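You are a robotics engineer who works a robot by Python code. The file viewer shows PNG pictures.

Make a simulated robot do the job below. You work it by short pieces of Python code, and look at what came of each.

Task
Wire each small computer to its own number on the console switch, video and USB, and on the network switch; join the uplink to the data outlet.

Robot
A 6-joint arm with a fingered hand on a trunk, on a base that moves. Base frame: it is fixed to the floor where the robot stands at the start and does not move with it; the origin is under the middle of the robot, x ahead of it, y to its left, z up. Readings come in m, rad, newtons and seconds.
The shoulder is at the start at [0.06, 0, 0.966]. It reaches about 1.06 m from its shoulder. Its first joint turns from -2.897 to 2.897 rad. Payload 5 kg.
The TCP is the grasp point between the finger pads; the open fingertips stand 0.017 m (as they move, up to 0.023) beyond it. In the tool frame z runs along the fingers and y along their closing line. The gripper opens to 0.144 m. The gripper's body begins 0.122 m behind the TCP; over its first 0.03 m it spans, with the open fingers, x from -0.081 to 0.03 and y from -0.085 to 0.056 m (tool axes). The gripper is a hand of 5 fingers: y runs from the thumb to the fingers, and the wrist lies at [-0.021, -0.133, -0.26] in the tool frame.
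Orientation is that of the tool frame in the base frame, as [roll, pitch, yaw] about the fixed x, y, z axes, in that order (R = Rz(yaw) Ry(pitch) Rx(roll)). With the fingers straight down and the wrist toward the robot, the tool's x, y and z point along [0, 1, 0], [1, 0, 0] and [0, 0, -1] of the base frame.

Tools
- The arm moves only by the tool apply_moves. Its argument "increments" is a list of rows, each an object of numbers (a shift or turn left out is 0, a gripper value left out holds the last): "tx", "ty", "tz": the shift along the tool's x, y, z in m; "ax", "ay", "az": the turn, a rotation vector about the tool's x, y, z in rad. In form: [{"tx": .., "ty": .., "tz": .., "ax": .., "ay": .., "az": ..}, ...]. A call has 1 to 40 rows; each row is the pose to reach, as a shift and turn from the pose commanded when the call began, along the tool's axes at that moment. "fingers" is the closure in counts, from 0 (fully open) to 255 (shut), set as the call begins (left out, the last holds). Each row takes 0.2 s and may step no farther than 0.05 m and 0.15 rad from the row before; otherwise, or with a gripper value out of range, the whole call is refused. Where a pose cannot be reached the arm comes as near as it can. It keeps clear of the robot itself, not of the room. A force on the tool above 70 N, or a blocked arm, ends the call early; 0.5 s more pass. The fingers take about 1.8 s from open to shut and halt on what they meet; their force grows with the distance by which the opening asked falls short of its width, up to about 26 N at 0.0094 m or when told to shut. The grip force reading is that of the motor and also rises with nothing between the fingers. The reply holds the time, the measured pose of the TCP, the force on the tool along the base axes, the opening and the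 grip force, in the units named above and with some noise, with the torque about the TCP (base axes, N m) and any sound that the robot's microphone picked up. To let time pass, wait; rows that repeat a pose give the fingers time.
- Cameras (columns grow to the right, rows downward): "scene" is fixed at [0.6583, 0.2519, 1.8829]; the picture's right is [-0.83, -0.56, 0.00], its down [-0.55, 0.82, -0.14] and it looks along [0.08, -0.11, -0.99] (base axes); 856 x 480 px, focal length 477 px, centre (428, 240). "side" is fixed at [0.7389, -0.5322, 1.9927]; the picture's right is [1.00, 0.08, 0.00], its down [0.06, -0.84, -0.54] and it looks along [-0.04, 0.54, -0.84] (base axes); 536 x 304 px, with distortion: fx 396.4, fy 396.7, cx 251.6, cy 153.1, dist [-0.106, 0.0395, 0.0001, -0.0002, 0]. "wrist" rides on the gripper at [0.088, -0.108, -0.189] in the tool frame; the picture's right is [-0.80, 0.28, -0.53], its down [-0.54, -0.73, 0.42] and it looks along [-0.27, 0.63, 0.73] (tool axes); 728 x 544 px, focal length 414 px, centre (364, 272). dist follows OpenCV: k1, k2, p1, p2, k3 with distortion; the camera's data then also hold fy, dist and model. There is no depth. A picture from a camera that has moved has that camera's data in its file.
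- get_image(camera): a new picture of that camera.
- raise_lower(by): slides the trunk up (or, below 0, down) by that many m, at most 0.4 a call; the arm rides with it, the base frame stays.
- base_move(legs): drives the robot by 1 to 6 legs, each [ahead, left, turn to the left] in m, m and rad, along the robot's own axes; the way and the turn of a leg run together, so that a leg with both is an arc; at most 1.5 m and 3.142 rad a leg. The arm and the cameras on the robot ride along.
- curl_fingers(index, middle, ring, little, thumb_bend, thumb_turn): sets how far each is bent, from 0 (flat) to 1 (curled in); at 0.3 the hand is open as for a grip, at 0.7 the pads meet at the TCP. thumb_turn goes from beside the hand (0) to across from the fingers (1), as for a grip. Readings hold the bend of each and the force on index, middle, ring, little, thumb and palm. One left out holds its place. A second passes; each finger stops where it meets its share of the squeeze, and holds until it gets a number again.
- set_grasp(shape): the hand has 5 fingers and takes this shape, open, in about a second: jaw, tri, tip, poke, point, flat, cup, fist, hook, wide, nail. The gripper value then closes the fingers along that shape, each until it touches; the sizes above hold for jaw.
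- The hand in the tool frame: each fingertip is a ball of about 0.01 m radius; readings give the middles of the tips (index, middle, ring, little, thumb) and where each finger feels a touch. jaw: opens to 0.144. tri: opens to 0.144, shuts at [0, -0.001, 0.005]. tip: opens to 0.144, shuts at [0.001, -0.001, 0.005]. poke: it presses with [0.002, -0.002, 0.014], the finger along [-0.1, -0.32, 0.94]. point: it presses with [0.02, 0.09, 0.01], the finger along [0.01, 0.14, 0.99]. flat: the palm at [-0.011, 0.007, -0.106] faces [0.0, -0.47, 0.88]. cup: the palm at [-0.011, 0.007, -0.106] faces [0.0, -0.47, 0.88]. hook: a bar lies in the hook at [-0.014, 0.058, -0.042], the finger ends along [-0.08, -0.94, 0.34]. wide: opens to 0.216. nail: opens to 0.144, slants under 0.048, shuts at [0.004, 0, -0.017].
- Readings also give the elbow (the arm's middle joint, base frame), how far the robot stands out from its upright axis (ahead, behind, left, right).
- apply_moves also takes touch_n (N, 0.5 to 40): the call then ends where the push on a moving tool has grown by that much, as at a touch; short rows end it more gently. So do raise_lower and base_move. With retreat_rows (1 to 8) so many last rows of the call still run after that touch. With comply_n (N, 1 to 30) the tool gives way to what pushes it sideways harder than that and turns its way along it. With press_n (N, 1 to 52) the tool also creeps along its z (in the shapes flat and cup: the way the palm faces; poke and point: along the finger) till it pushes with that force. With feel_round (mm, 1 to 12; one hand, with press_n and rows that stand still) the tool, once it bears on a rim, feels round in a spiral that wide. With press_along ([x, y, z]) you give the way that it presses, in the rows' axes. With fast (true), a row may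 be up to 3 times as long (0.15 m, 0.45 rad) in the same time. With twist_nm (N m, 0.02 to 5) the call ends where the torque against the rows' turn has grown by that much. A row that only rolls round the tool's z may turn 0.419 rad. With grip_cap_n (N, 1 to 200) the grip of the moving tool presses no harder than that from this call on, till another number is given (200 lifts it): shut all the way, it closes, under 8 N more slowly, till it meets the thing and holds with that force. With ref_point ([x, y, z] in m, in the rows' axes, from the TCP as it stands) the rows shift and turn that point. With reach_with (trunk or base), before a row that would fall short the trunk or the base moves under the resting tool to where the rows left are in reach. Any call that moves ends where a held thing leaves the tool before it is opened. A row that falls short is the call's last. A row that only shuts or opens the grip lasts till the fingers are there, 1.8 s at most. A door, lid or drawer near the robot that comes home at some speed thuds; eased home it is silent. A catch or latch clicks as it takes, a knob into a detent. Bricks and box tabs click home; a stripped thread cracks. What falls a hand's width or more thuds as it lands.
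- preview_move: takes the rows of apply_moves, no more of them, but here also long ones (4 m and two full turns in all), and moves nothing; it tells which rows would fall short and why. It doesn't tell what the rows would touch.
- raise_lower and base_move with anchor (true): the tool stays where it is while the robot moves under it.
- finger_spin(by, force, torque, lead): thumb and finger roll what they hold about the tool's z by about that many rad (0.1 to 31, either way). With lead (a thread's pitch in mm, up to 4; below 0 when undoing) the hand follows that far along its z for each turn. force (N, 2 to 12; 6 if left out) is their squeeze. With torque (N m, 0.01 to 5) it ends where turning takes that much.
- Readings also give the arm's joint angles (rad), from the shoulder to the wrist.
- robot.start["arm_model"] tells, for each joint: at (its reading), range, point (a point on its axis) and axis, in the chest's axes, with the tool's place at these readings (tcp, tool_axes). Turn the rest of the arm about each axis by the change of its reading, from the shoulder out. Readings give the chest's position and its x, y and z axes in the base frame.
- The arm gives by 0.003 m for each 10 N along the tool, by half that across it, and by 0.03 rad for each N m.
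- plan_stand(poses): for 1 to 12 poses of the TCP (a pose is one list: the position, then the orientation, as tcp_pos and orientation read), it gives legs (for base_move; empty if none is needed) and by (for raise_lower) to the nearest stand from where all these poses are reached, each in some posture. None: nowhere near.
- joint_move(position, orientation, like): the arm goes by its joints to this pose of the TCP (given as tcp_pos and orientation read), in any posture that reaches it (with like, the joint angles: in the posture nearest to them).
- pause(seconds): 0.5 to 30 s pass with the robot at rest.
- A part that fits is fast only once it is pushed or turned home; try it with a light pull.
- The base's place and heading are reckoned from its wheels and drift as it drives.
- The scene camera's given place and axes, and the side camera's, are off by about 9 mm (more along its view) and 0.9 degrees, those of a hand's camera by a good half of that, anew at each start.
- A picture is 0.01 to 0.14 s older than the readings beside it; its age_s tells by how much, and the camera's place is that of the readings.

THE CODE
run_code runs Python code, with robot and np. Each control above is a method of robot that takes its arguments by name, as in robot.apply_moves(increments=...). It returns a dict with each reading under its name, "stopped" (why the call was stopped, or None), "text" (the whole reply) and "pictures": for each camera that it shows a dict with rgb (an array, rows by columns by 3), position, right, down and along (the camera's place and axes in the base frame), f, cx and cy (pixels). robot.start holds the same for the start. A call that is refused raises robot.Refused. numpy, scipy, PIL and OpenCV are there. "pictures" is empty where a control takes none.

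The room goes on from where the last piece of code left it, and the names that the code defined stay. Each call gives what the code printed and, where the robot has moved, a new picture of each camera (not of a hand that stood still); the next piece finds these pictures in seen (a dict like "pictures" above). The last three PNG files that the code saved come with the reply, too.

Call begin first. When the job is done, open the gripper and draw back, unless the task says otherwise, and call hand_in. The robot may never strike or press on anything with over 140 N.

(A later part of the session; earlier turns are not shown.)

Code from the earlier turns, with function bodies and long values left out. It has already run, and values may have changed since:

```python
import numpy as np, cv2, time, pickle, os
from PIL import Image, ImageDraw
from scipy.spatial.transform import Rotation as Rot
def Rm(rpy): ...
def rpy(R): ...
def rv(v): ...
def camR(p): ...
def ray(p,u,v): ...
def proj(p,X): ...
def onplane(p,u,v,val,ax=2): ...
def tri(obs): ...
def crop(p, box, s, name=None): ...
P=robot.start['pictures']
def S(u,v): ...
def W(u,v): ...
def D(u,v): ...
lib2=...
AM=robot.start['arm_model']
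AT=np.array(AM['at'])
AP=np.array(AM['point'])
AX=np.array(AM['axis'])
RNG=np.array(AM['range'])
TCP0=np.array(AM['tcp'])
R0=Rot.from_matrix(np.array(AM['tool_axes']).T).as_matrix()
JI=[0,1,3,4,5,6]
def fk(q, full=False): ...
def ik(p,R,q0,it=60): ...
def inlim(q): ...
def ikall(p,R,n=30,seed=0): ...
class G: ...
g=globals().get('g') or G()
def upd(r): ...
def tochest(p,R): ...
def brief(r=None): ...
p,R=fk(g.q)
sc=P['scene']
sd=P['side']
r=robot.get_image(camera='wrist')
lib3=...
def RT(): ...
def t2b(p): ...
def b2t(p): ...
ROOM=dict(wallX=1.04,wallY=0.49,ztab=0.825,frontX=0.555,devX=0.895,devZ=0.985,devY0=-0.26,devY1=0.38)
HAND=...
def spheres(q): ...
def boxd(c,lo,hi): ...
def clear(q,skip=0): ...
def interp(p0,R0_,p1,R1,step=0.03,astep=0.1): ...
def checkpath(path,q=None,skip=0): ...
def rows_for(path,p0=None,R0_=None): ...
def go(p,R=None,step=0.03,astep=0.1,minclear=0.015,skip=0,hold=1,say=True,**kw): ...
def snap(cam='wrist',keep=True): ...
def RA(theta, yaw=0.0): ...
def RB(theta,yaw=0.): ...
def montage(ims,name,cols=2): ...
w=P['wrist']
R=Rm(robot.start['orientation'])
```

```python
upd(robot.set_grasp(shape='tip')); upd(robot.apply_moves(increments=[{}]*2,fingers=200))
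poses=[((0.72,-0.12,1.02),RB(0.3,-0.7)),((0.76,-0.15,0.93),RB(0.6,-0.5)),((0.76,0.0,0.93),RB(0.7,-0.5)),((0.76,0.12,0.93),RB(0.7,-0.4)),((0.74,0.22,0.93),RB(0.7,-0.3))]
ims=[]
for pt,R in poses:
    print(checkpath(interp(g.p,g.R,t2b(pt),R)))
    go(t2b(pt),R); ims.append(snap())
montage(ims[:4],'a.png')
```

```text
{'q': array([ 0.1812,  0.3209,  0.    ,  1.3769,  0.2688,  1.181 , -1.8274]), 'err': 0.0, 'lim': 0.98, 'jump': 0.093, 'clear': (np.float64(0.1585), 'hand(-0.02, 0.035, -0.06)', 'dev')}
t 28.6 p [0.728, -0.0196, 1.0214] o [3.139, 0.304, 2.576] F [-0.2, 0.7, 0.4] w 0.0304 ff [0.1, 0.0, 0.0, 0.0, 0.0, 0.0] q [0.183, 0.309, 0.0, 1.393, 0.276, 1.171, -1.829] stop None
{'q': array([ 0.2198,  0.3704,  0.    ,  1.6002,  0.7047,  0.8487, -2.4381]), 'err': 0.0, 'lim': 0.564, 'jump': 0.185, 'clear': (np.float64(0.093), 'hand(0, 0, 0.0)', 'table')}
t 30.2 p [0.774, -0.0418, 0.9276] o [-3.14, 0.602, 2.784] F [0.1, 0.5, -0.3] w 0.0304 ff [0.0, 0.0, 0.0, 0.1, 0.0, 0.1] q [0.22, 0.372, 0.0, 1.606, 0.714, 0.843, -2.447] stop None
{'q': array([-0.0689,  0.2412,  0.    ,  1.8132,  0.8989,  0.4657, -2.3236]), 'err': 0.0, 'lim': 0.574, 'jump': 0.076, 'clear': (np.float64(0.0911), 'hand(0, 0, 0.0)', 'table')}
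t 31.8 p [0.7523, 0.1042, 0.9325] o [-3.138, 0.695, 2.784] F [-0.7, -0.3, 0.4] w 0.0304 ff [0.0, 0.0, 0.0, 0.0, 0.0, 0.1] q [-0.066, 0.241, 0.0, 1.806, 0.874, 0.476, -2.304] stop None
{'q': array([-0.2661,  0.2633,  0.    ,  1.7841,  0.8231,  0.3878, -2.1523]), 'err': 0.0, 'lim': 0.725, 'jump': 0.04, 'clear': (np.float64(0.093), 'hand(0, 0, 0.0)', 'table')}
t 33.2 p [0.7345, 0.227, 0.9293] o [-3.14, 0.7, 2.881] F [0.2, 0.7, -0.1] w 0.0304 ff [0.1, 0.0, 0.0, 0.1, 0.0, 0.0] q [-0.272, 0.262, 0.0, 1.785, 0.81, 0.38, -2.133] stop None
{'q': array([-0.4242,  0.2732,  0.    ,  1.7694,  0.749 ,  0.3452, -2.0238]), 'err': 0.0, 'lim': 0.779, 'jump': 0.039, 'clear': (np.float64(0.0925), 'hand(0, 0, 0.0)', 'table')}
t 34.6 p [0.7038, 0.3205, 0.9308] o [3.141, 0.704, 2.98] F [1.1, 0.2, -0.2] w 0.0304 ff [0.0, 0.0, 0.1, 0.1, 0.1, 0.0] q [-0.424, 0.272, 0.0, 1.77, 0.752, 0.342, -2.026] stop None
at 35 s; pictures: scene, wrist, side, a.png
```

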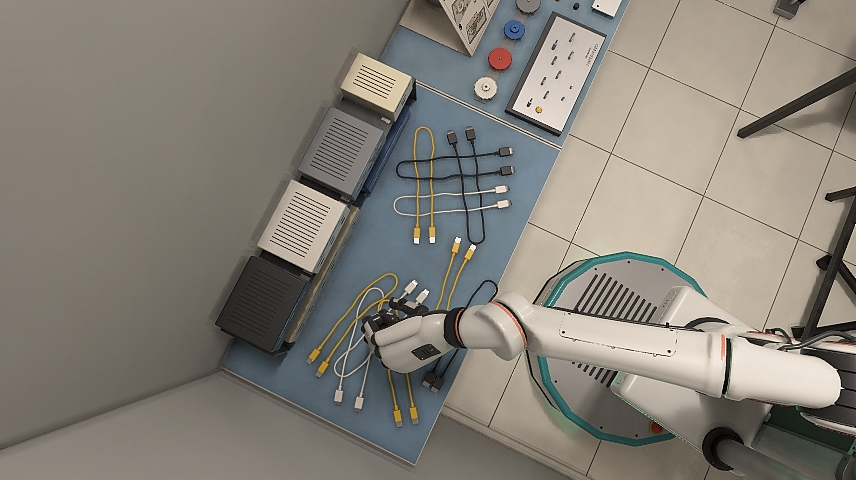

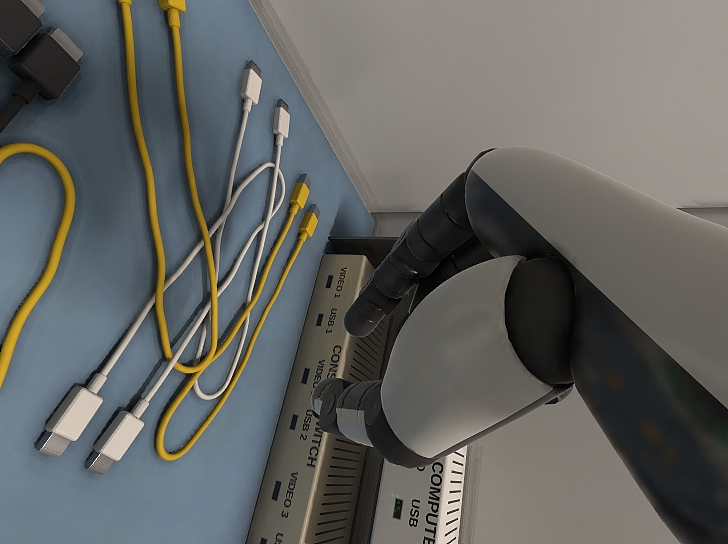

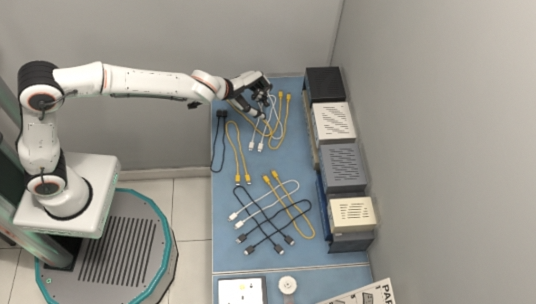

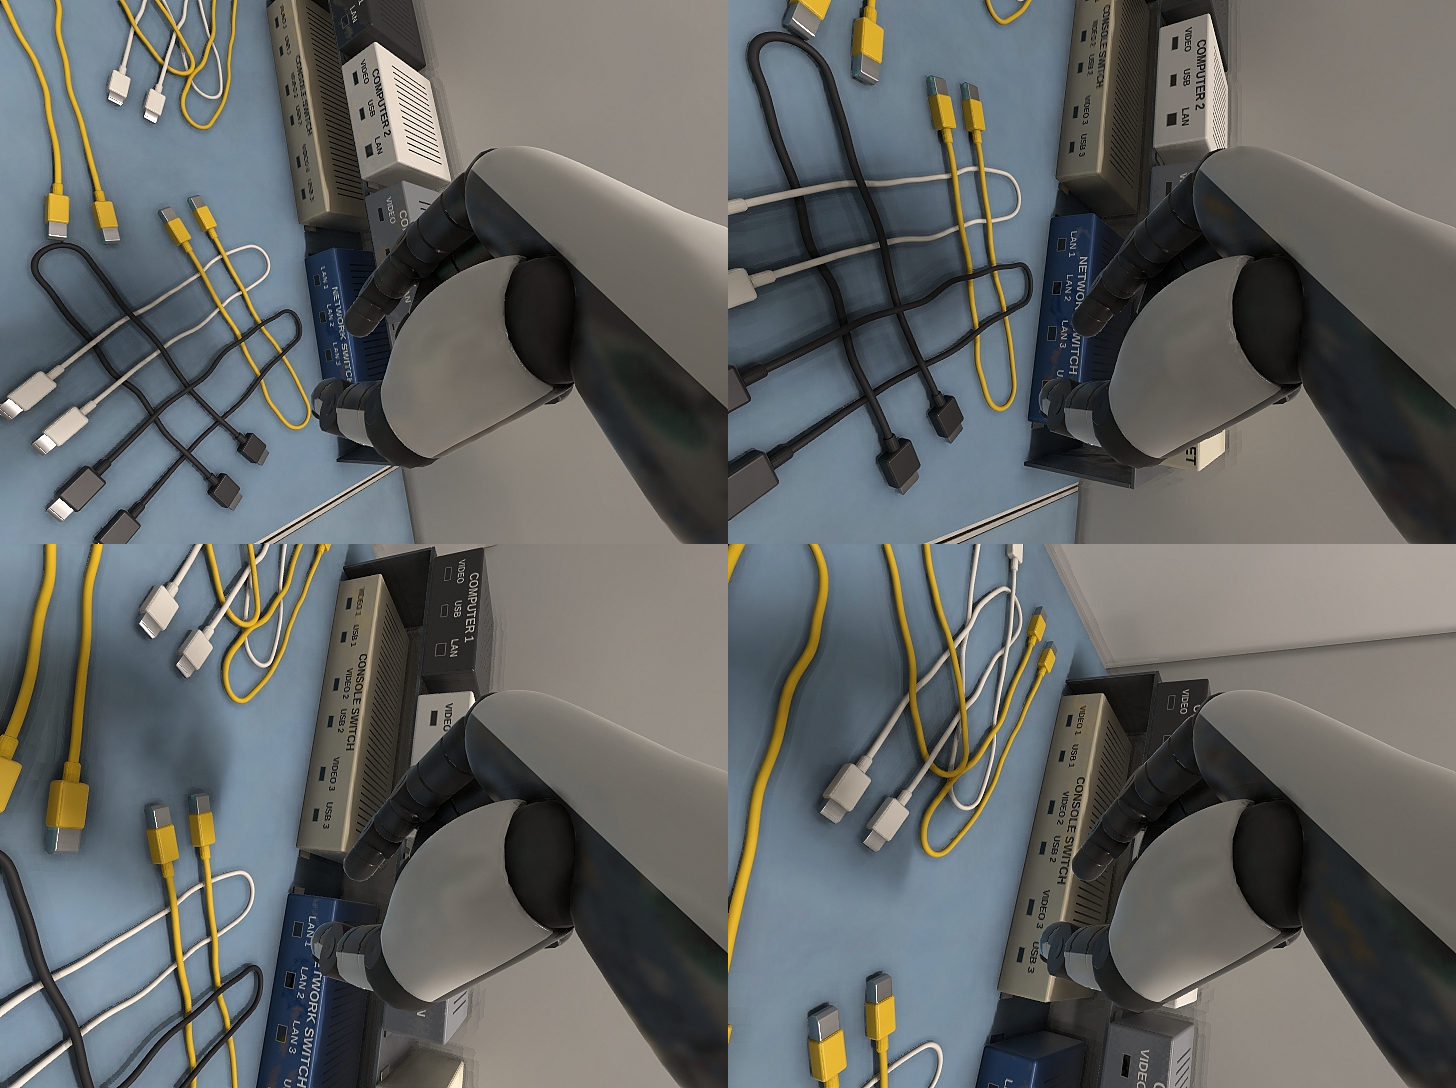

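```python
go(t2b((0.66,0.1,1.15)),RB(0.7,-0.5))
Ry=np.array([[0,1,0],[0,0,1],[1,0,0]],float).T
for pt,R in [((0.70,0.2,1.52),Ry)]:
    print(checkpath(interp(g.p,g.R,np.array(pt),R)))
    print(ikall(*tochest(np.array(pt),R)))
Rx=np.array([[0,0,-1],[0,1,0],[1,0,0]],float).T
print(np.linalg.det(Rx)); print(checkpath(interp(g.p,g.R,np.array((0.70,0.22,1.52)),Rx)))
```

```text
t 36.9 p [0.6421, 0.1889, 1.1509] o [3.139, 0.693, 2.783] F [0.2, 0.6, 0.2] w 0.0304 ff [0.0, 0.0, 0.0, 0.1, 0.1, 0.0] q [-0.286, -0.112, 0.0, 1.672, 0.065, 0.813, -1.506] stop None
{'q': array([-0.4383, -0.0758,  0.    ,  1.5798,  3.4781,  0.8206, -4.0678]), 'err': 0.0, 'lim': -1.066, 'jump': 0.577, 'clear': (np.float64(0.2424), 'hand(0.088, -0.115, -0.2)', 'left')}
[array([-0.4383, -0.0758,  0.    ,  1.5798, -2.8051,  0.8206,  2.2154]), array([-0.4384, -0.0759,  0.    ,  1.5798,  0.765 , -0.8205, -0.4978])]
1.0
{'q': array([-0.2219,  0.0094,  0.    ,  1.0838,  0.5884,  0.7282, -2.4308]), 'err': 0.0, 'lim': 0.571, 'jump': 0.094, 'clear': (np.float64(0.2876), 'hand(0, 0, 0.0)', 'dev')}
at 37 s; pictures: scene, wrist, side
```

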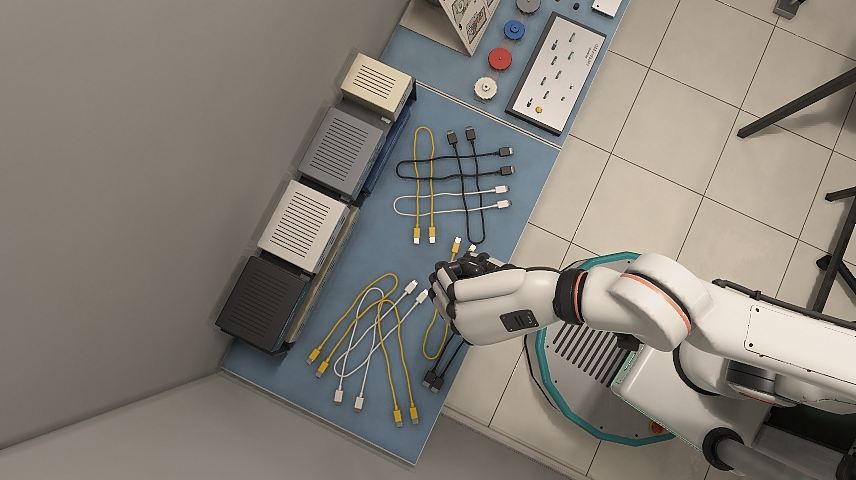

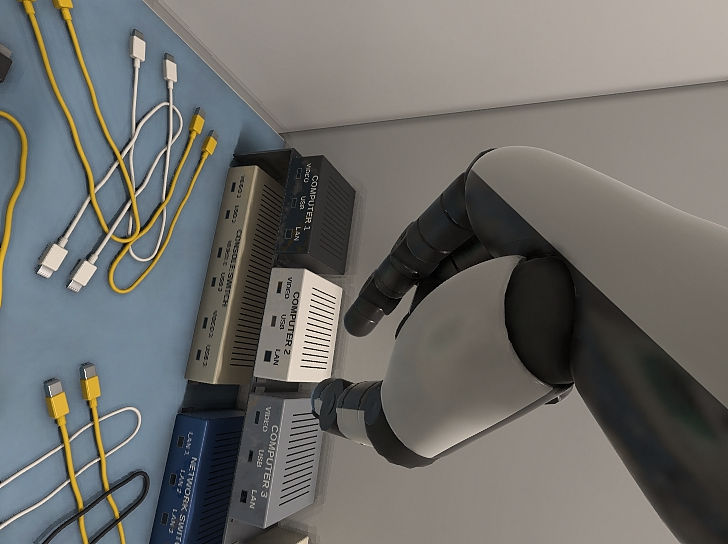

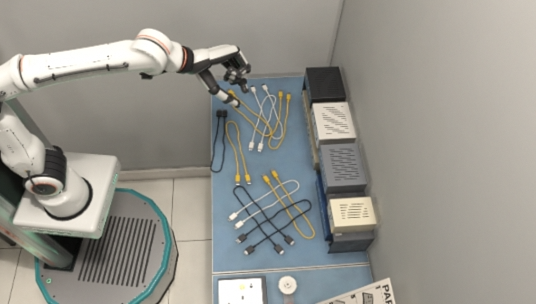

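```python
snap()
go(np.array((0.72,0.22,1.52)),Rx)
def handview(p,plane,s=3):
    # resample the picture onto a tool-frame plane through the TCP, 0.25 mm per pixel
    a=np.arange(-0.13,0.11,0.0003); z=np.arange(-0.2,0.04,0.0003)
    A,Z=np.meshgrid(a,z); X=np.zeros(A.shape+(3,)); X[...,2]=Z; X[...,plane]=A
    uv=proj(p,X@p['tR'].T+p['tp']).astype(np.float32)
    im=cv2.remap(p['rgb'],uv[...,0],uv[...,1],cv2.INTER_CUBIC)
    im=(255*(im/255.)**0.6).astype(np.uint8).copy()
    for v in np.arange(-0.12,0.11,0.02):
        x=int((v+0.13)/0.0003); cv2.line(im,(x,0),(x,799),(0,255,0) if abs(v)<1e-6 else (255,255,0),1); cv2.putText(im,'%d'%round(v*1000),(x+2,12),0,0.4,(255,0,0))
    for v in np.arange(-0.2,0.04,0.02):
        y=int((v+0.2)/0.0003); cv2.line(im,(0,y),(799,y),(0,255,0) if abs(v)<1e-6 else (255,255,0),1); cv2.putText(im,'%d'%round(v*1000),(2,y-2),0,0.4,(255,0,0))
    return im
upd(robot.apply_moves(increments=[{}]*2,fingers=222)); h1=snap('scene'); print(g.r['fingertips'])
upd(robot.set_grasp(shape='nail')); upd(robot.apply_moves(increments=[{}]*2,fingers=222)); h2=snap('scene'); w2=snap(); print(g.r['fingertips'])
montage([handview(h1,1),handview(h2,1)],'a.png')
```

```text
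t 40.0 p [0.7177, 0.2211, 1.5199] o [-0.265, 1.565, -0.265] F [0.3, -0.1, -0.3] w 0.0304 ff [0.0, 0.1, 0.0, 0.0, 0.1, 0.0] q [-0.215, 0.056, 0.0, 1.037, 0.6, 0.731, -2.445] stop None
[[0.0014, 0.0192, 0.0057], [-0.0119, -0.0046, -0.0668], [-0.0351, -0.0107, -0.0786], [-0.0525, -0.0121, -0.0886], [0.0003, -0.0197, 0.0043]]
[[0.0042, 0.0202, -0.016], [-0.0121, -0.004, -0.0668], [-0.0349, -0.0104, -0.0786], [-0.051, -0.0114, -0.0879], [0.0029, -0.0208, -0.017]]
at 45 s; pictures: scene, wrist, side, a.png
```

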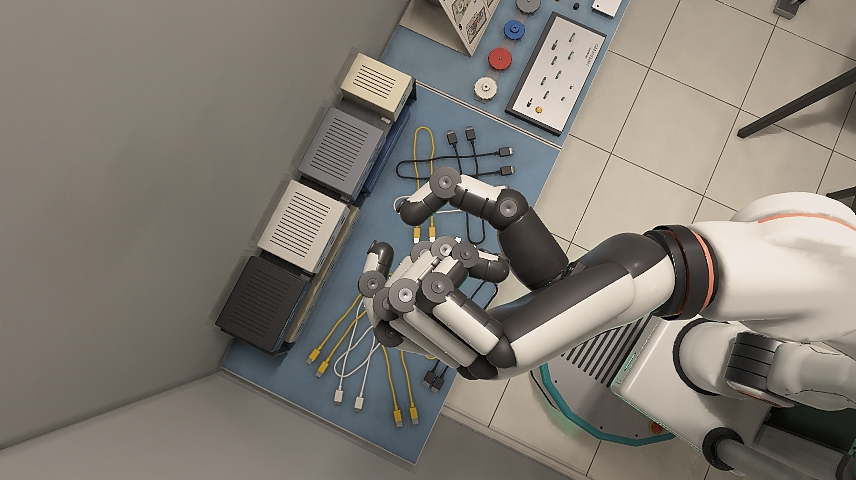

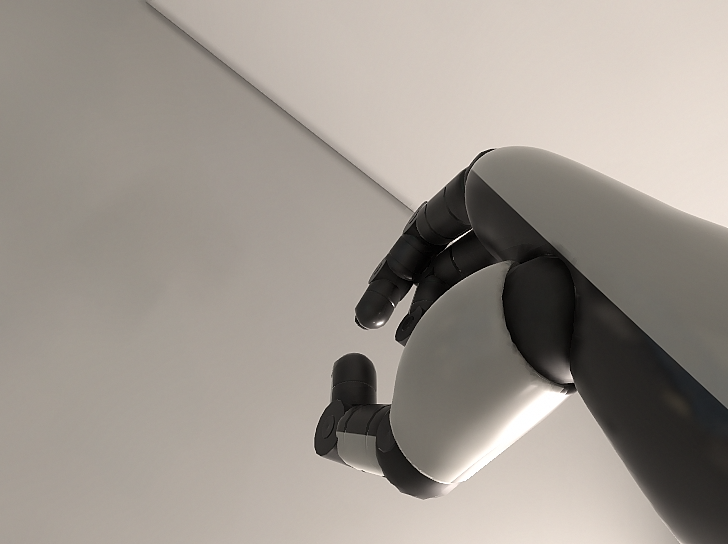

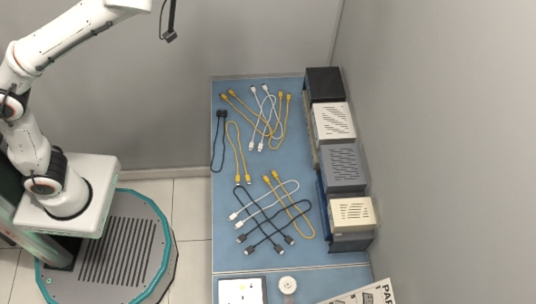

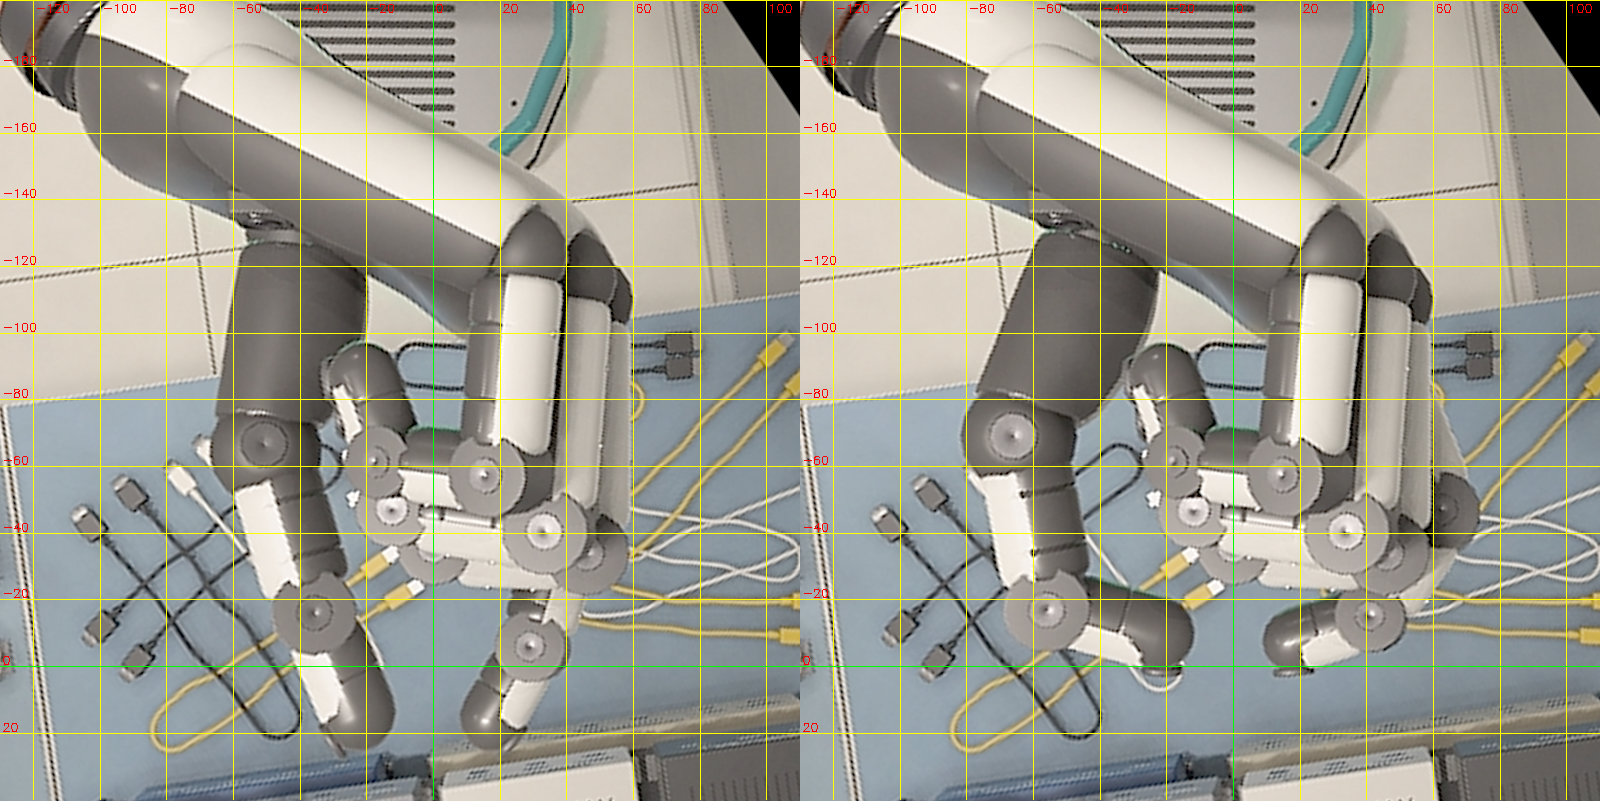

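```python
upd(robot.set_grasp(shape='tip')); upd(robot.apply_moves(increments=[{}]*2,fingers=222))
r=upd(robot.joint_move(position=[0.70,0.24,1.5],orientation=list(rpy(Ry)),like=[-0.4384,-0.0759,0,1.5798,0.765,-0.8205,-0.4978])); brief(r)
h3=snap('scene')
upd(robot.set_grasp(shape='nail')); upd(robot.apply_moves(increments=[{}]*2,fingers=222)); h4=snap('scene')
montage([handview(h3,0),handview(h4,0)],'a.png')
```

```text
Traceback (most recent call last):
  File "code9", line 3, in <module>
    r=upd(robot.joint_move(position=[0.70,0.24,1.5],orientation=list(rpy(Ry)),like=[-0.4384,-0.0759,0,1.5798,0.765,-0.8205,-0.4978])); brief(r)
          ~~~~~~~~~~~~~~~~^^^^^^^^^^^^^^^^^^^^^^^^^^^^^^^^^^^^^^^^^^^^^^^^^^^^^^^^^^^^^^^^^^^^^^^^^^^^^^^^^^^^^^^^^^^^^^^^^^^^^^^^^^
Refused: it found no way there; nothing moved
at 49 s; pictures: scene, wrist, side
```

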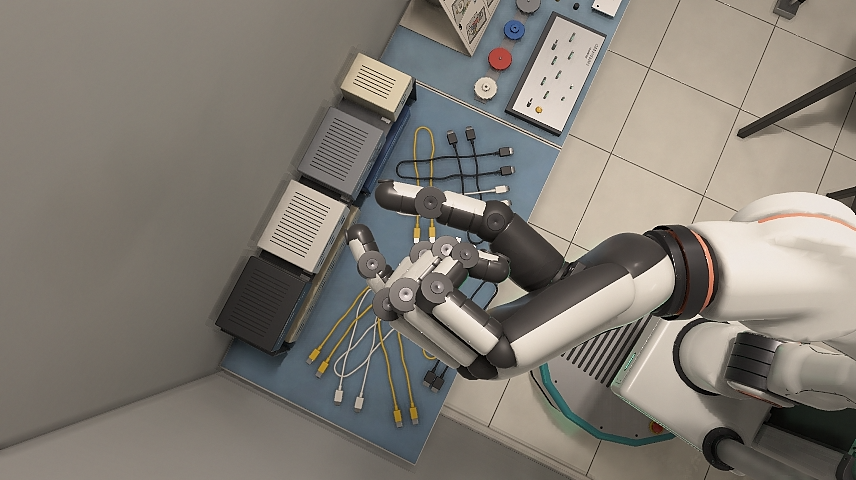

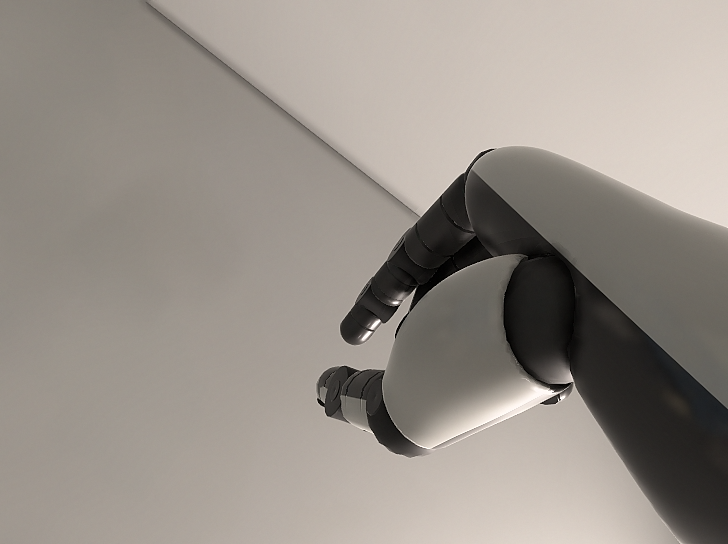

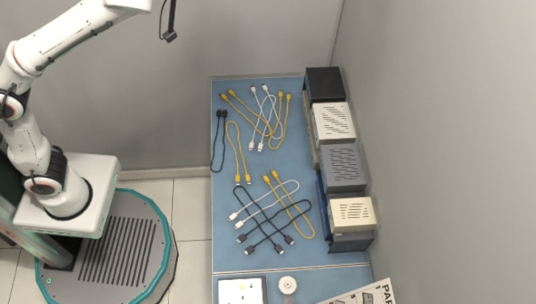

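```python
cam=np.array(P['scene']['position'])
res=[]
for pt in [(0.62,0.22,1.5),(0.58,0.15,1.5),(0.55,0.1,1.48),(0.65,0.1,1.5)]:
    pt=np.array(pt); y=cam-pt; y/=np.linalg.norm(y)
    for yaw in np.arange(-1.6,1.7,0.4):
        z=np.array([np.cos(yaw),np.sin(yaw),0]); z-=y*(y@z); z/=np.linalg.norm(z); R=np.array([np.cross(y,z),y,z]).T
        c=checkpath(interp(g.p,g.R,pt,R))
        if c['err']<0.001 and c['lim']>0.05 and c['jump']<0.4: print(pt,round(yaw,1),c); res.append((c['jump'],pt,R))
```

```text
[0.62 0.22 1.5 ] 0.4 {'q': array([-0.2743, -0.32  ,  0.    ,  1.7709,  2.7036,  0.4924, -2.9494]), 'err': 0.0, 'lim': 0.053, 'jump': 0.146, 'clear': (np.float64(0.2924), 'hand(0, 0, 0.0)', 'back')}
[0.62 0.22 1.5 ] 0.8 {'q': array([-0.0203, -0.172 ,  0.    ,  1.6401,  1.9266,  0.9762, -2.1777]), 'err': 0.0, 'lim': 0.566, 'jump': 0.089, 'clear': (np.float64(0.2921), 'hand(0, 0, 0.0)', 'back')}
[0.62 0.22 1.5 ] 1.2 {'q': array([ 0.087 ,  0.0938,  0.    ,  1.3704,  1.6722,  1.4719, -1.9946]), 'err': 0.0, 'lim': 0.566, 'jump': 0.066, 'clear': (np.float64(0.2915), 'hand(0, 0, 0.0)', 'back')}
[0.62 0.22 1.5 ] 1.6 {'q': array([ 0.0875,  0.4337,  0.    ,  0.9442,  1.5578,  1.8285, -1.8353]), 'err': 0.0, 'lim': 0.519, 'jump': 0.098, 'clear': (np.float64(0.2908), 'hand(0, 0, 0.0)', 'back')}
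[0.58 0.15 1.5 ] 0.4 {'q': array([-0.0355, -0.4474,  0.    ,  1.7472,  1.7307,  0.4803, -2.0149]), 'err': 0.0, 'lim': 0.579, 'jump': 0.088, 'clear': (np.float64(0.2961), 'hand(0, 0, 0.0)', 'back')}
[0.58 0.15 1.5 ] 0.8 {'q': array([ 0.2187, -0.2379,  0.    ,  1.5602,  1.4833,  1.1592, -1.8387]), 'err': 0.0, 'lim': 0.585, 'jump': 0.066, 'clear': (np.float64(0.2955), 'hand(0, 0, 0.0)', 'back')}
[0.58 0.15 1.5 ] 1.2 {'q': array([ 0.2847,  0.0568,  0.    ,  1.2753,  1.3745,  1.656 , -1.7803]), 'err': 0.0, 'lim': 0.584, 'jump': 0.073, 'clear': (np.float64(0.2941), 'hand(0, 0, 0.0)', 'back')}
[0.58 0.15 1.5 ] 1.6 {'q': array([ 0.2484,  0.3878,  0.    ,  0.8937,  1.3366,  1.9979, -1.6657]), 'err': 0.0, 'lim': 0.309, 'jump': 0.106, 'clear': (np.float64(0.293), 'hand(0, 0, 0.0)', 'back')}
[0.55 0.1  1.48] 0.4 {'q': array([ 0.1705, -0.5214,  0.    ,  1.7793,  1.4184,  0.7098, -1.8418]), 'err': 0.0, 'lim': 0.581, 'jump': 0.086, 'clear': (np.float64(0.2994), 'hand(0, 0, 0.0)', 'back')}
[0.55 0.1  1.48] 0.8 {'q': array([ 0.3954, -0.2683,  0.    ,  1.5563,  1.2997,  1.3824, -1.8161]), 'err': 0.0, 'lim': 0.588, 'jump': 0.058, 'clear': (np.float64(0.2978), 'hand(0, 0, 0.0)', 'back')}
[0.55 0.1  1.48] 1.2 {'q': array([ 0.4216,  0.0438,  0.    ,  1.2615,  1.2036,  1.8613, -1.7816]), 'err': 0.0, 'lim': 0.589, 'jump': 0.077, 'clear': (np.float64(0.296), 'hand(0, 0, 0.0)', 'back')}
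[0.55 0.1  1.48] 1.6 {'q': array([ 0.3586,  0.3581,  0.    ,  0.9226,  1.1681,  2.2006, -1.6912]), 'err': 0.0, 'lim': 0.379, 'jump': 0.11, 'clear': (np.float64(0.2947), 'hand(0, 0, 0.0)', 'back')}
[0.65 0.1  1.5 ] 0.4 {'q': array([ 0.1562, -0.2276,  0.    ,  1.6365,  1.8369,  0.8738, -2.4456]), 'err': 0.0, 'lim': 0.441, 'jump': 0.13, 'clear': (np.float64(0.2928), 'hand(0, 0, 0.0)', 'back')}
[0.65 0.1  1.5 ] 0.8 {'q': array([ 0.3064,  0.0157,  0.    ,  1.3198,  1.4724,  1.3568, -2.1184]), 'err': 0.0, 'lim': 0.552, 'jump': 0.088, 'clear': (np.float64(0.292), 'hand(0, 0, 0.0)', 'back')}
[0.65 0.1  1.5 ] 1.2 {'q': array([ 0.3423,  0.4072,  0.    ,  0.7651,  1.2898,  1.769 , -1.8615]), 'err': 0.0, 'lim': 0.565, 'jump': 0.091, 'clear': (np.float64(0.2913), 'hand(0, 0, 0.0)', 'back')}
at 49 s; pictures: none, as the robot has not moved
```

```python
_,pt,R=res[5]
go(pt,R)
h3=snap('scene')
upd(robot.set_grasp(shape='nail')); upd(robot.apply_moves(increments=[{}]*2,fingers=222)); h4=snap('scene')
montage([handview(h3,0),handview(h4,0)],'a.png')
```

```text
t 53.2 p [0.577, 0.1486, 1.5009] o [1.897, 0.038, 2.374] F [-0.5, -0.6, 0.0] w 0.0185 ff [0.1, 0.0, 0.1, 0.0, 0.0, 0.1] q [0.225, -0.241, 0.0, 1.562, 1.475, 1.169, -1.833] stop None
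at 57 s; pictures: scene, wrist, side, a.png
```

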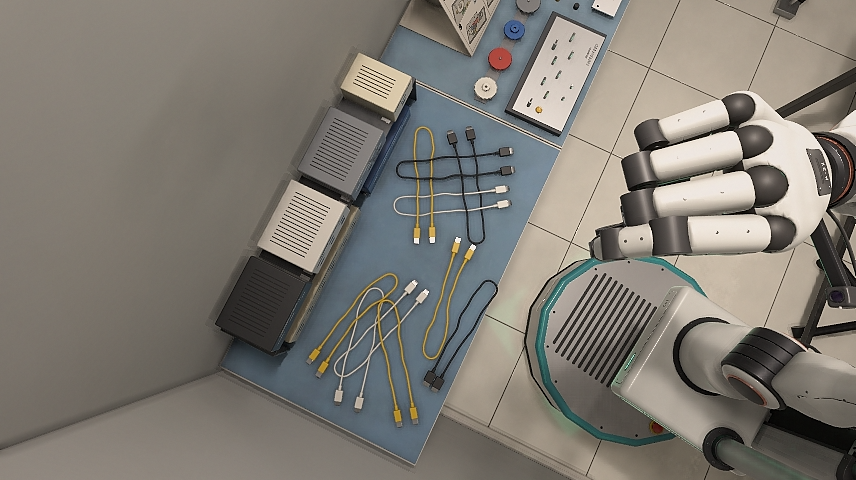

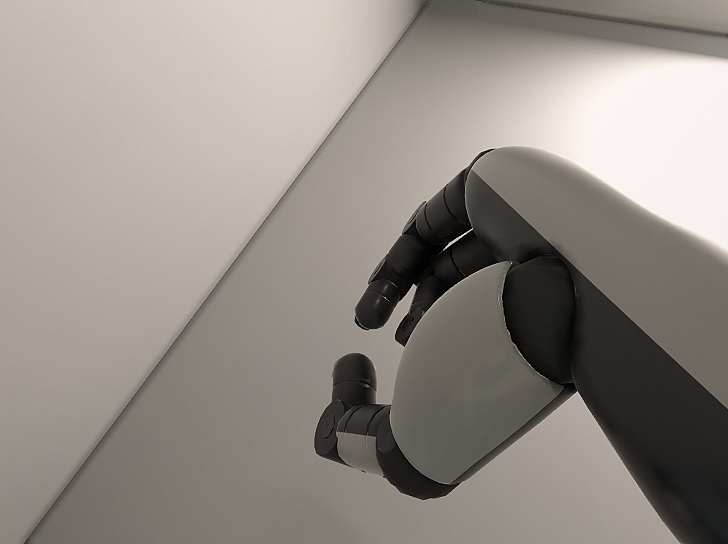

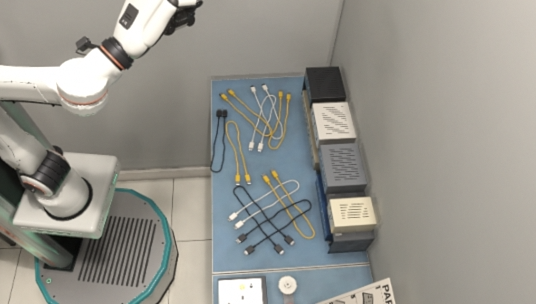

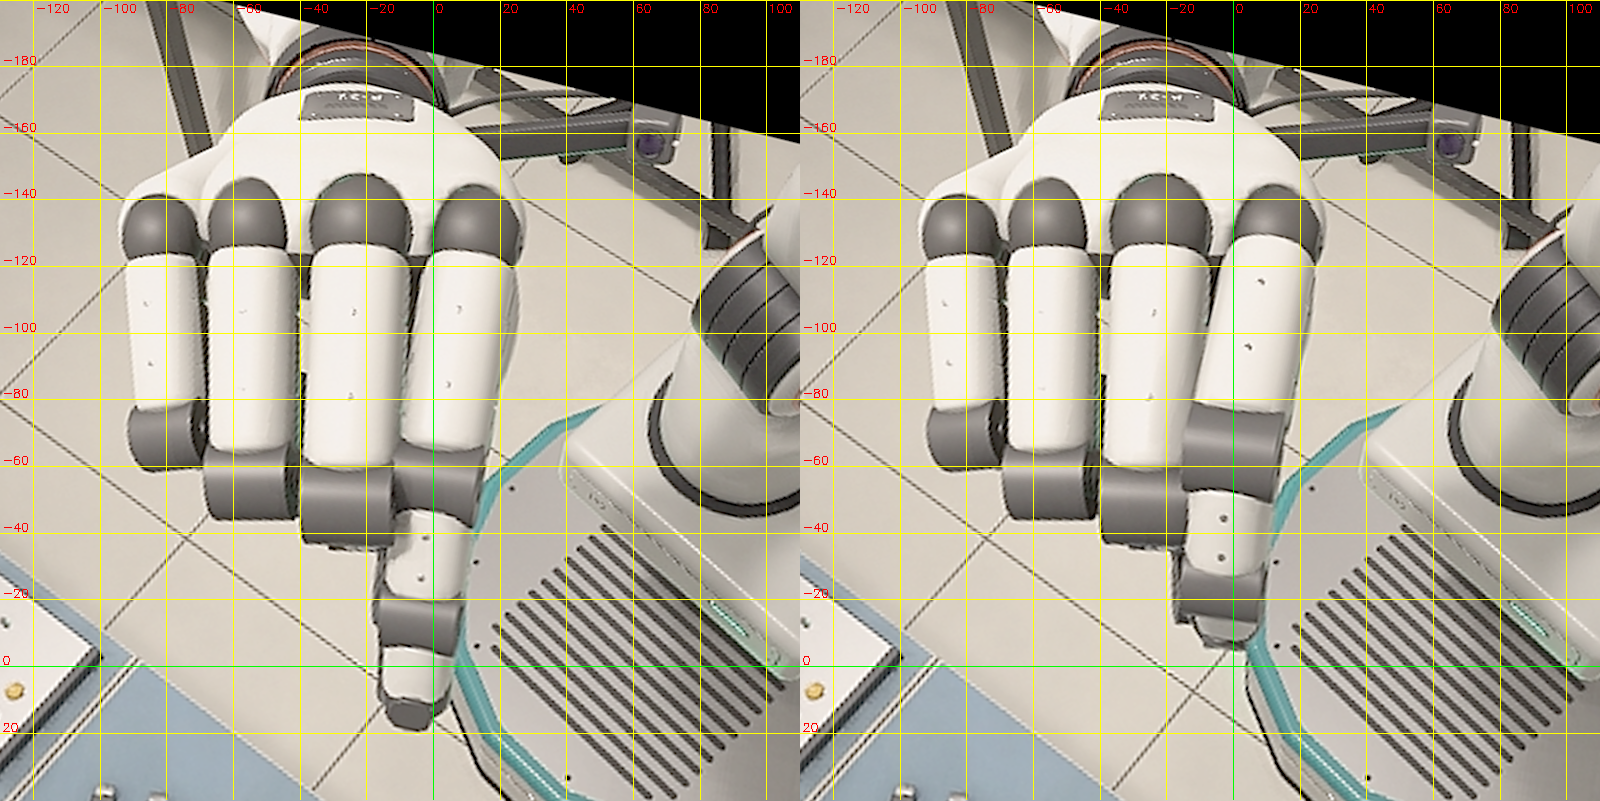

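```python
HAND[:]=[((0,0.018,0.004),0.010),((0,-0.018,0.004),0.010),((0.003,0.031,-0.016),0.013),((0.002,-0.034,-0.024),0.014),((0.007,0.046,-0.046),0.015),((0.008,-0.05,-0.075),0.018),((0.012,-0.045,-0.11),0.024),
 ((0.018,0.047,-0.118),0.015),((-0.019,0.046,-0.045),0.014),((-0.019,0.0,-0.042),0.012),((-0.045,0.032,-0.052),0.014),((-0.042,-0.008,-0.055),0.012),((-0.068,0.016,-0.067),0.013),((-0.062,-0.012,-0.07),0.011),((-0.07,0.027,-0.124),0.014),
 ((-0.022,0.01,-0.135),0.04),((-0.02,-0.05,-0.16),0.04),((0.088,-0.115,-0.197),0.028),((0.04,-0.11,-0.21),0.015)]
sc=P['scene']
plugs={'Y1a':((651,609),(650,640)),'Y2a':((768,653),(774,622)),'K1a':((916,365),(942,362)),'K2a':((757,322),(750,300)),'W1a':((905,477),(930,476)),
 'W2a':((630,773),(650,752)),'Y3a':((345,972),(323,998)),'W3a':((415,1098),(412,1125)),'Y4a':((594,1160),(599,1190)),'K3a':((690,1040),(677,1065))}
PL={}
for k,(a,b) in plugs.items():
    A_=b2t(onplane(*S(*a),0.83)); B_=b2t(onplane(*S(*b),0.83)); d=B_-A_; PL[k]=(A_,np.arctan2(d[1],d[0])); print(k,A_,np.degrees(PL[k][1]).round())
save=(g.cp.copy(),g.cR.copy())
tg=[]
for k,(A_,y) in PL.items():
    tg+= [(k+'A',t2b(A_+[0,0,0.005]),RA(0.5,y)),(k+'B',t2b(A_+[0,0,0.005]),RB(0.83,y))]
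for Y in (0.32,0.27,0.1,-0.2):
    for z in (0.85,0.93):
        tg+=[('in%.2f/%.2fA'%(Y,z),t2b((0.88,Y,z)),RA(0.5)),('in%.2f/%.2fB'%(Y,z),t2b((0.88,Y,z)),RB(0.83))]
t0=time.time()
for bx,by,bz in [(0.15,0.0,0.96),(0.15,0.0,1.15)]:
    g.cp=t2b((bx,by,bz)); g.cR=RT(); print('base',bx,by,bz)
    for n,p,R in tg:
        s=ikall(*tochest(p,R),n=10)
        print('  ',n,[(round(inlim(q),2),float(clear(q,15)[0]),clear(q,15)[2],round(q[5],1)) for q in s])
g.cp,g.cR=save; print(time.time()-t0)
```

```text
Y1a [0.7788 0.0252 0.83  ] 114.0
Y2a [0.6863 0.0168 0.83  ] -75.0
K1a [ 0.68   -0.2321  0.83  ] -147.0
K2a [ 0.8037 -0.2098  0.83  ] -47.0
W1a [ 0.6509 -0.149   0.83  ] -152.0
W2a [0.7391 0.141  0.83  ] -108.0
Y3a [0.8604 0.3586 0.83  ] 76.0
W3a [0.7748 0.4143 0.83  ] 111.0
Y4a [0.6415 0.3966 0.83  ] 126.0
K3a [0.6165 0.2927 0.83  ] 88.0
base 0.15 0.0 0.96
   Y1aA [(0.77, 0.0325, 'dev', np.float64(1.1)), (0.73, 0.0325, 'dev', np.float64(-1.1))]
   Y1aB []
   Y2aA [(0.31, 0.0779, 'table', np.float64(2.2)), (0.12, 0.0779, 'table', np.float64(-2.2))]
   Y2aB [(0.14, 0.0562, 'table', np.float64(0.9)), (0.14, 0.0562, 'table', np.float64(-0.9))]
   K1aA []
   K1aB [(0.82, 0.05, 'table', np.float64(1.6)), (0.27, 0.05, 'table', np.float64(-1.6))]
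   K2aA [(0.61, 0.0396, 'dev', np.float64(1.6)), (0.04, 0.0396, 'dev', np.float64(-1.6))]
   K2aB [(0.36, 0.05, 'table', np.float64(-0.5)), (0.29, 0.05, 'table', np.float64(0.5))]
   W1aA [(0.38, 0.0394, 'dev', np.float64(-2.5))]
   W1aB [(0.78, 0.05, 'table', np.float64(1.8)), (0.08, 0.05, 'table', np.float64(-1.8))]
   W2aA []
   W2aB [(0.92, 0.05, 'table', np.float64(1.6)), (0.25, 0.05, 'table', np.float64(-1.6))]
   Y3aA [(0.83, 0.005, 'dev', np.float64(0.2)), (0.26, 0.005, 'dev', np.float64(-0.2))]
   Y3aB [(0.47, -0.056, 'dev', np.float64(2.2)), (0.52, -0.056, 'dev', np.float64(-2.2))]
   W3aA [(0.82, 0.0409, 'dev', np.float64(0.5)), (0.36, 0.0409, 'dev', np.float64(-0.5))]
   W3aB []
   Y4aA [(0.52, 0.0779, 'table', np.float64(0.6)), (0.51, 0.0779, 'table', np.float64(-0.6))]
   Y4aB []
   K3aA [(0.03, 0.0779, 'table', np.float64(0.0)), (0.08, 0.0779, 'table', np.float64(-0.0)), (0.08, 0.0779, 'table', np.float64(0.0))]
   K3aB [(0.8, 0.05, 'table', np.float64(1.9)), (0.8, 0.05, 'table', np.float64(-1.9))]
   in0.32/0.85A [(0.9, -0.0114, 'left', np.float64(1.7))]
   in0.32/0.85B [(0.75, 0.0598, 'dev', np.float64(-0.4))]
   in0.32/0.93A [(0.88, -0.0114, 'left', np.float64(1.9))]
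   in0.32/0.93B [(0.32, 0.0727, 'dev', np.float64(0.4)), (0.81, 0.0727, 'dev', np.float64(-0.4))]
   in0.27/0.85A [(0.83, 0.0386, 'left', np.float64(1.6)), (0.05, 0.0387, 'left', np.float64(-1.6))]
   in0.27/0.85B [(0.69, 0.0598, 'dev', np.float64(-0.5))]
   in0.27/0.93A [(1.01, 0.0386, 'left', np.float64(1.8))]
   in0.27/0.93B [(0.21, 0.0727, 'dev', np.float64(0.5)), (0.76, 0.0727, 'dev', np.float64(-0.5))]
   in0.10/0.85A [(0.73, 0.0583, 'dev', np.float64(1.3)), (0.28, 0.0583, 'dev', np.float64(-1.3))]
   in0.10/0.85B [(0.03, 0.0598, 'dev', np.float64(0.8)), (0.63, 0.0598, 'dev', np.float64(-0.8))]
   in0.10/0.93A [(0.92, 0.0723, 'dev', np.float64(1.4)), (0.17, 0.0723, 'dev', np.float64(-1.4))]
   in0.10/0.93B [(0.7, 0.0727, 'dev', np.float64(-0.8))]
   in-0.20/0.85A [(0.78, 0.0583, 'dev', np.float64(0.8)), (0.57, 0.0583, 'dev', np.float64(-0.8))]
   in-0.20/0.85B [(0.17, -0.0059, 'card', np.float64(1.3)), (1.01, -0.0059, 'card', np.float64(-1.3))]
   in-0.20/0.93A [(0.86, 0.0723, 'dev', np.float64(0.9)), (0.37, 0.0723, 'dev', np.float64(-0.9))]
   in-0.20/0.93B [(0.04, 0.0003, 'card', np.float64(1.4)), (1.08, 0.0003, 'card', np.float64(-1.4))]
base 0.15 0.0 1.15
   Y1aA [(0.77, 0.0325, 'dev', np.float64(0.9)), (0.77, 0.0325, 'dev', np.float64(-0.9))]
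   Y1aB []
   Y2aA []
   Y2aB [(0.19, 0.0562, 'table', np.float64(1.1)), (0.19, 0.0562, 'table', np.float64(-1.1))]
   K1aA [(0.58, -0.017, 'card', np.float64(-2.3))]
   K1aB [(0.86, 0.05, 'table', np.float64(1.4)), (0.44, 0.05, 'table', np.float64(-1.4))]
   K2aA [(0.27, 0.0396, 'dev', np.float64(1.3)), (0.22, 0.0396, 'dev', np.float64(-1.3))]
   K2aB [(0.4, 0.05, 'table', np.float64(-0.8)), (0.4, 0.05, 'table', np.float64(0.8))]
   W1aA [(0.09, 0.0393, 'dev', np.float64(2.0)), (0.53, 0.0394, 'dev', np.float64(-2.0))]
   W1aB [(0.82, 0.05, 'table', np.float64(1.5)), (0.24, 0.05, 'table', np.float64(-1.5))]
   W2aA [(0.02, -0.0093, 'dev', np.float64(2.5)), (0.4, -0.0093, 'dev', np.float64(-2.5))]
   W2aB [(0.96, 0.05, 'table', np.float64(1.4)), (0.4, 0.05, 'table', np.float64(-1.4))]
   Y3aA [(0.84, 0.005, 'dev', np.float64(-0.2)), (0.11, 0.005, 'dev', np.float64(0.2))]
   Y3aB [(0.38, -0.056, 'dev', np.float64(2.0)), (0.38, -0.056, 'dev', np.float64(-2.0))]
   W3aA [(0.82, 0.0409, 'dev', np.float64(0.4)), (0.82, 0.0409, 'dev', np.float64(-0.4))]
   W3aB []
   Y4aA [(0.52, 0.0779, 'table', np.float64(0.6)), (0.52, 0.0779, 'table', np.float64(-0.6))]
   Y4aB [(0.43, 0.01, 'dev', np.float64(2.4)), (0.43, 0.0101, 'dev', np.float64(-2.4))]
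   K3aA [(0.08, 0.0779, 'table', np.float64(-0.7))]
   K3aB [(0.84, 0.05, 'table', np.float64(1.6)), (0.84, 0.05, 'table', np.float64(-1.6))]
   in0.32/0.85A [(0.58, -0.0114, 'left', np.float64(1.5)), (0.13, -0.0113, 'left', np.float64(-1.5))]
   in0.32/0.85B [(0.77, 0.0598, 'dev', np.float64(-0.6)), (0.64, 0.0598, 'dev', np.float64(0.6))]
   in0.32/0.93A [(0.7, -0.0114, 'left', np.float64(1.6)), (0.07, -0.0113, 'left', np.float64(-1.6))]
   in0.32/0.93B [(0.73, 0.0727, 'dev', np.float64(-0.5)), (0.41, 0.0727, 'dev', np.float64(0.5))]
   in0.27/0.85A [(0.5, 0.0386, 'left', np.float64(1.4)), (0.22, 0.0387, 'left', np.float64(-1.4))]
   in0.27/0.85B [(0.71, 0.0598, 'dev', np.float64(-0.7)), (0.64, 0.0598, 'dev', np.float64(0.7))]
   in0.27/0.93A [(0.62, 0.0386, 'left', np.float64(1.5)), (0.16, 0.0387, 'left', np.float64(-1.5))]
   in0.27/0.93B [(0.67, 0.0727, 'dev', np.float64(-0.6)), (0.4, 0.0727, 'dev', np.float64(0.6))]
   in0.10/0.85A [(0.32, 0.0583, 'dev', np.float64(1.1)), (0.53, 0.0583, 'dev', np.float64(-1.1))]
   in0.10/0.85B [(0.65, 0.0598, 'dev', np.float64(-0.9)), (0.61, 0.0598, 'dev', np.float64(0.9))]
   in0.10/0.93A [(0.48, 0.0723, 'dev', np.float64(1.1)), (0.43, 0.0723, 'dev', np.float64(-1.1))]
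   in0.10/0.93B [(0.39, 0.0727, 'dev', np.float64(0.8)), (0.61, 0.0727, 'dev', np.float64(-0.8))]
   in-0.20/0.85A [(0.21, 0.0583, 'dev', np.float64(0.7)), (0.76, 0.0583, 'dev', np.float64(-0.7))]
   in-0.20/0.85B [(0.45, -0.0059, 'card', np.float64(1.2)), (1.03, -0.0059, 'card', np.float64(-1.2))]
   in-0.20/0.93A [(0.46, 0.0723, 'dev', np.float64(0.7)), (0.74, 0.0723, 'dev', np.float64(-0.7))]
   in-0.20/0.93B [(0.34, 0.0003, 'card', np.float64(1.3)), (0.99, 0.0003, 'card', np.float64(-1.3))]
10.029651165008545
at 57 s; pictures: none, as the robot has not moved
```

```python
upd(robot.set_grasp(shape='tip')); upd(robot.apply_moves(increments=[{}]*2,fingers=222))
go(np.array((0.62,0.1,1.35)),RB(0.5,-0.4))
go(np.array((0.58,-0.05,1.15)),RA(0.0,np.pi/2))
r=upd(robot.base_move(legs=[[0.12,0.0,0.14]])); print(r['text'])
```

```text
t 63.7 p [0.622, 0.1033, 1.3494] o [3.141, 0.501, 2.879] F [-0.2, 0.0, -0.3] w 0.0169 ff [0.0, 0.1, 0.0, 0.0, 0.0, 0.0] q [-0.002, 0.264, 0.0, 0.618, -0.141, 1.963, -1.929] stop None
t 67.0 p [0.5812, -0.0535, 1.1491] o [3.139, -0.002, 1.708] F [-1.7, -0.2, -0.3] w 0.0169 ff [0.0, 0.0, 0.1, 0.1, 0.0, 0.0] q [0.234, -0.112, 0.0, 1.564, -0.105, 1.283, -0.777] stop None
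time: 68.5
tcp_pos: [0.7013, 0.0373, 1.1492]
orientation: [3.141, 0.001, 1.85]
force: [0.7, 0.3, -0.2]
torque: [0.0, 0.06, -0.05]
width: 0.0169
finger_force: 0.0
shape: tip
bend: [0.64, 0.93, 0.95, 0.96, 0.65, 1.0]
finger forces: [0.1, 0.0, 0.0, 0.0, 0.1, 0.1]
fingertips: [[0.0008, 0.0179, 0.0056], [-0.0124, -0.0055, -0.0655], [-0.0352, -0.0098, -0.0784], [-0.0519, -0.0116, -0.0887], [0.0001, -0.0214, 0.004]]
joint angles: [0.232, -0.112, 0.0, 1.564, -0.106, 1.283, -0.777]
elbow: [0.179, 0.0172, 1.3219]
trunk travel left (down, up): [-0.375, 0.215]
robot x, y, heading: [0.1159, 0.0078, 0.143]
stands out: [0.645, 0.319, 0.319, 0.319]
chest position: [0.1177, 0.0086, 0.9662]
chest axes: [[0.9901, 0.1403, -0.0007], [-0.1403, 0.9901, -0.0002], [0.0007, 0.0003, 1.0]]
at 68 s; pictures: scene, wrist, side
```

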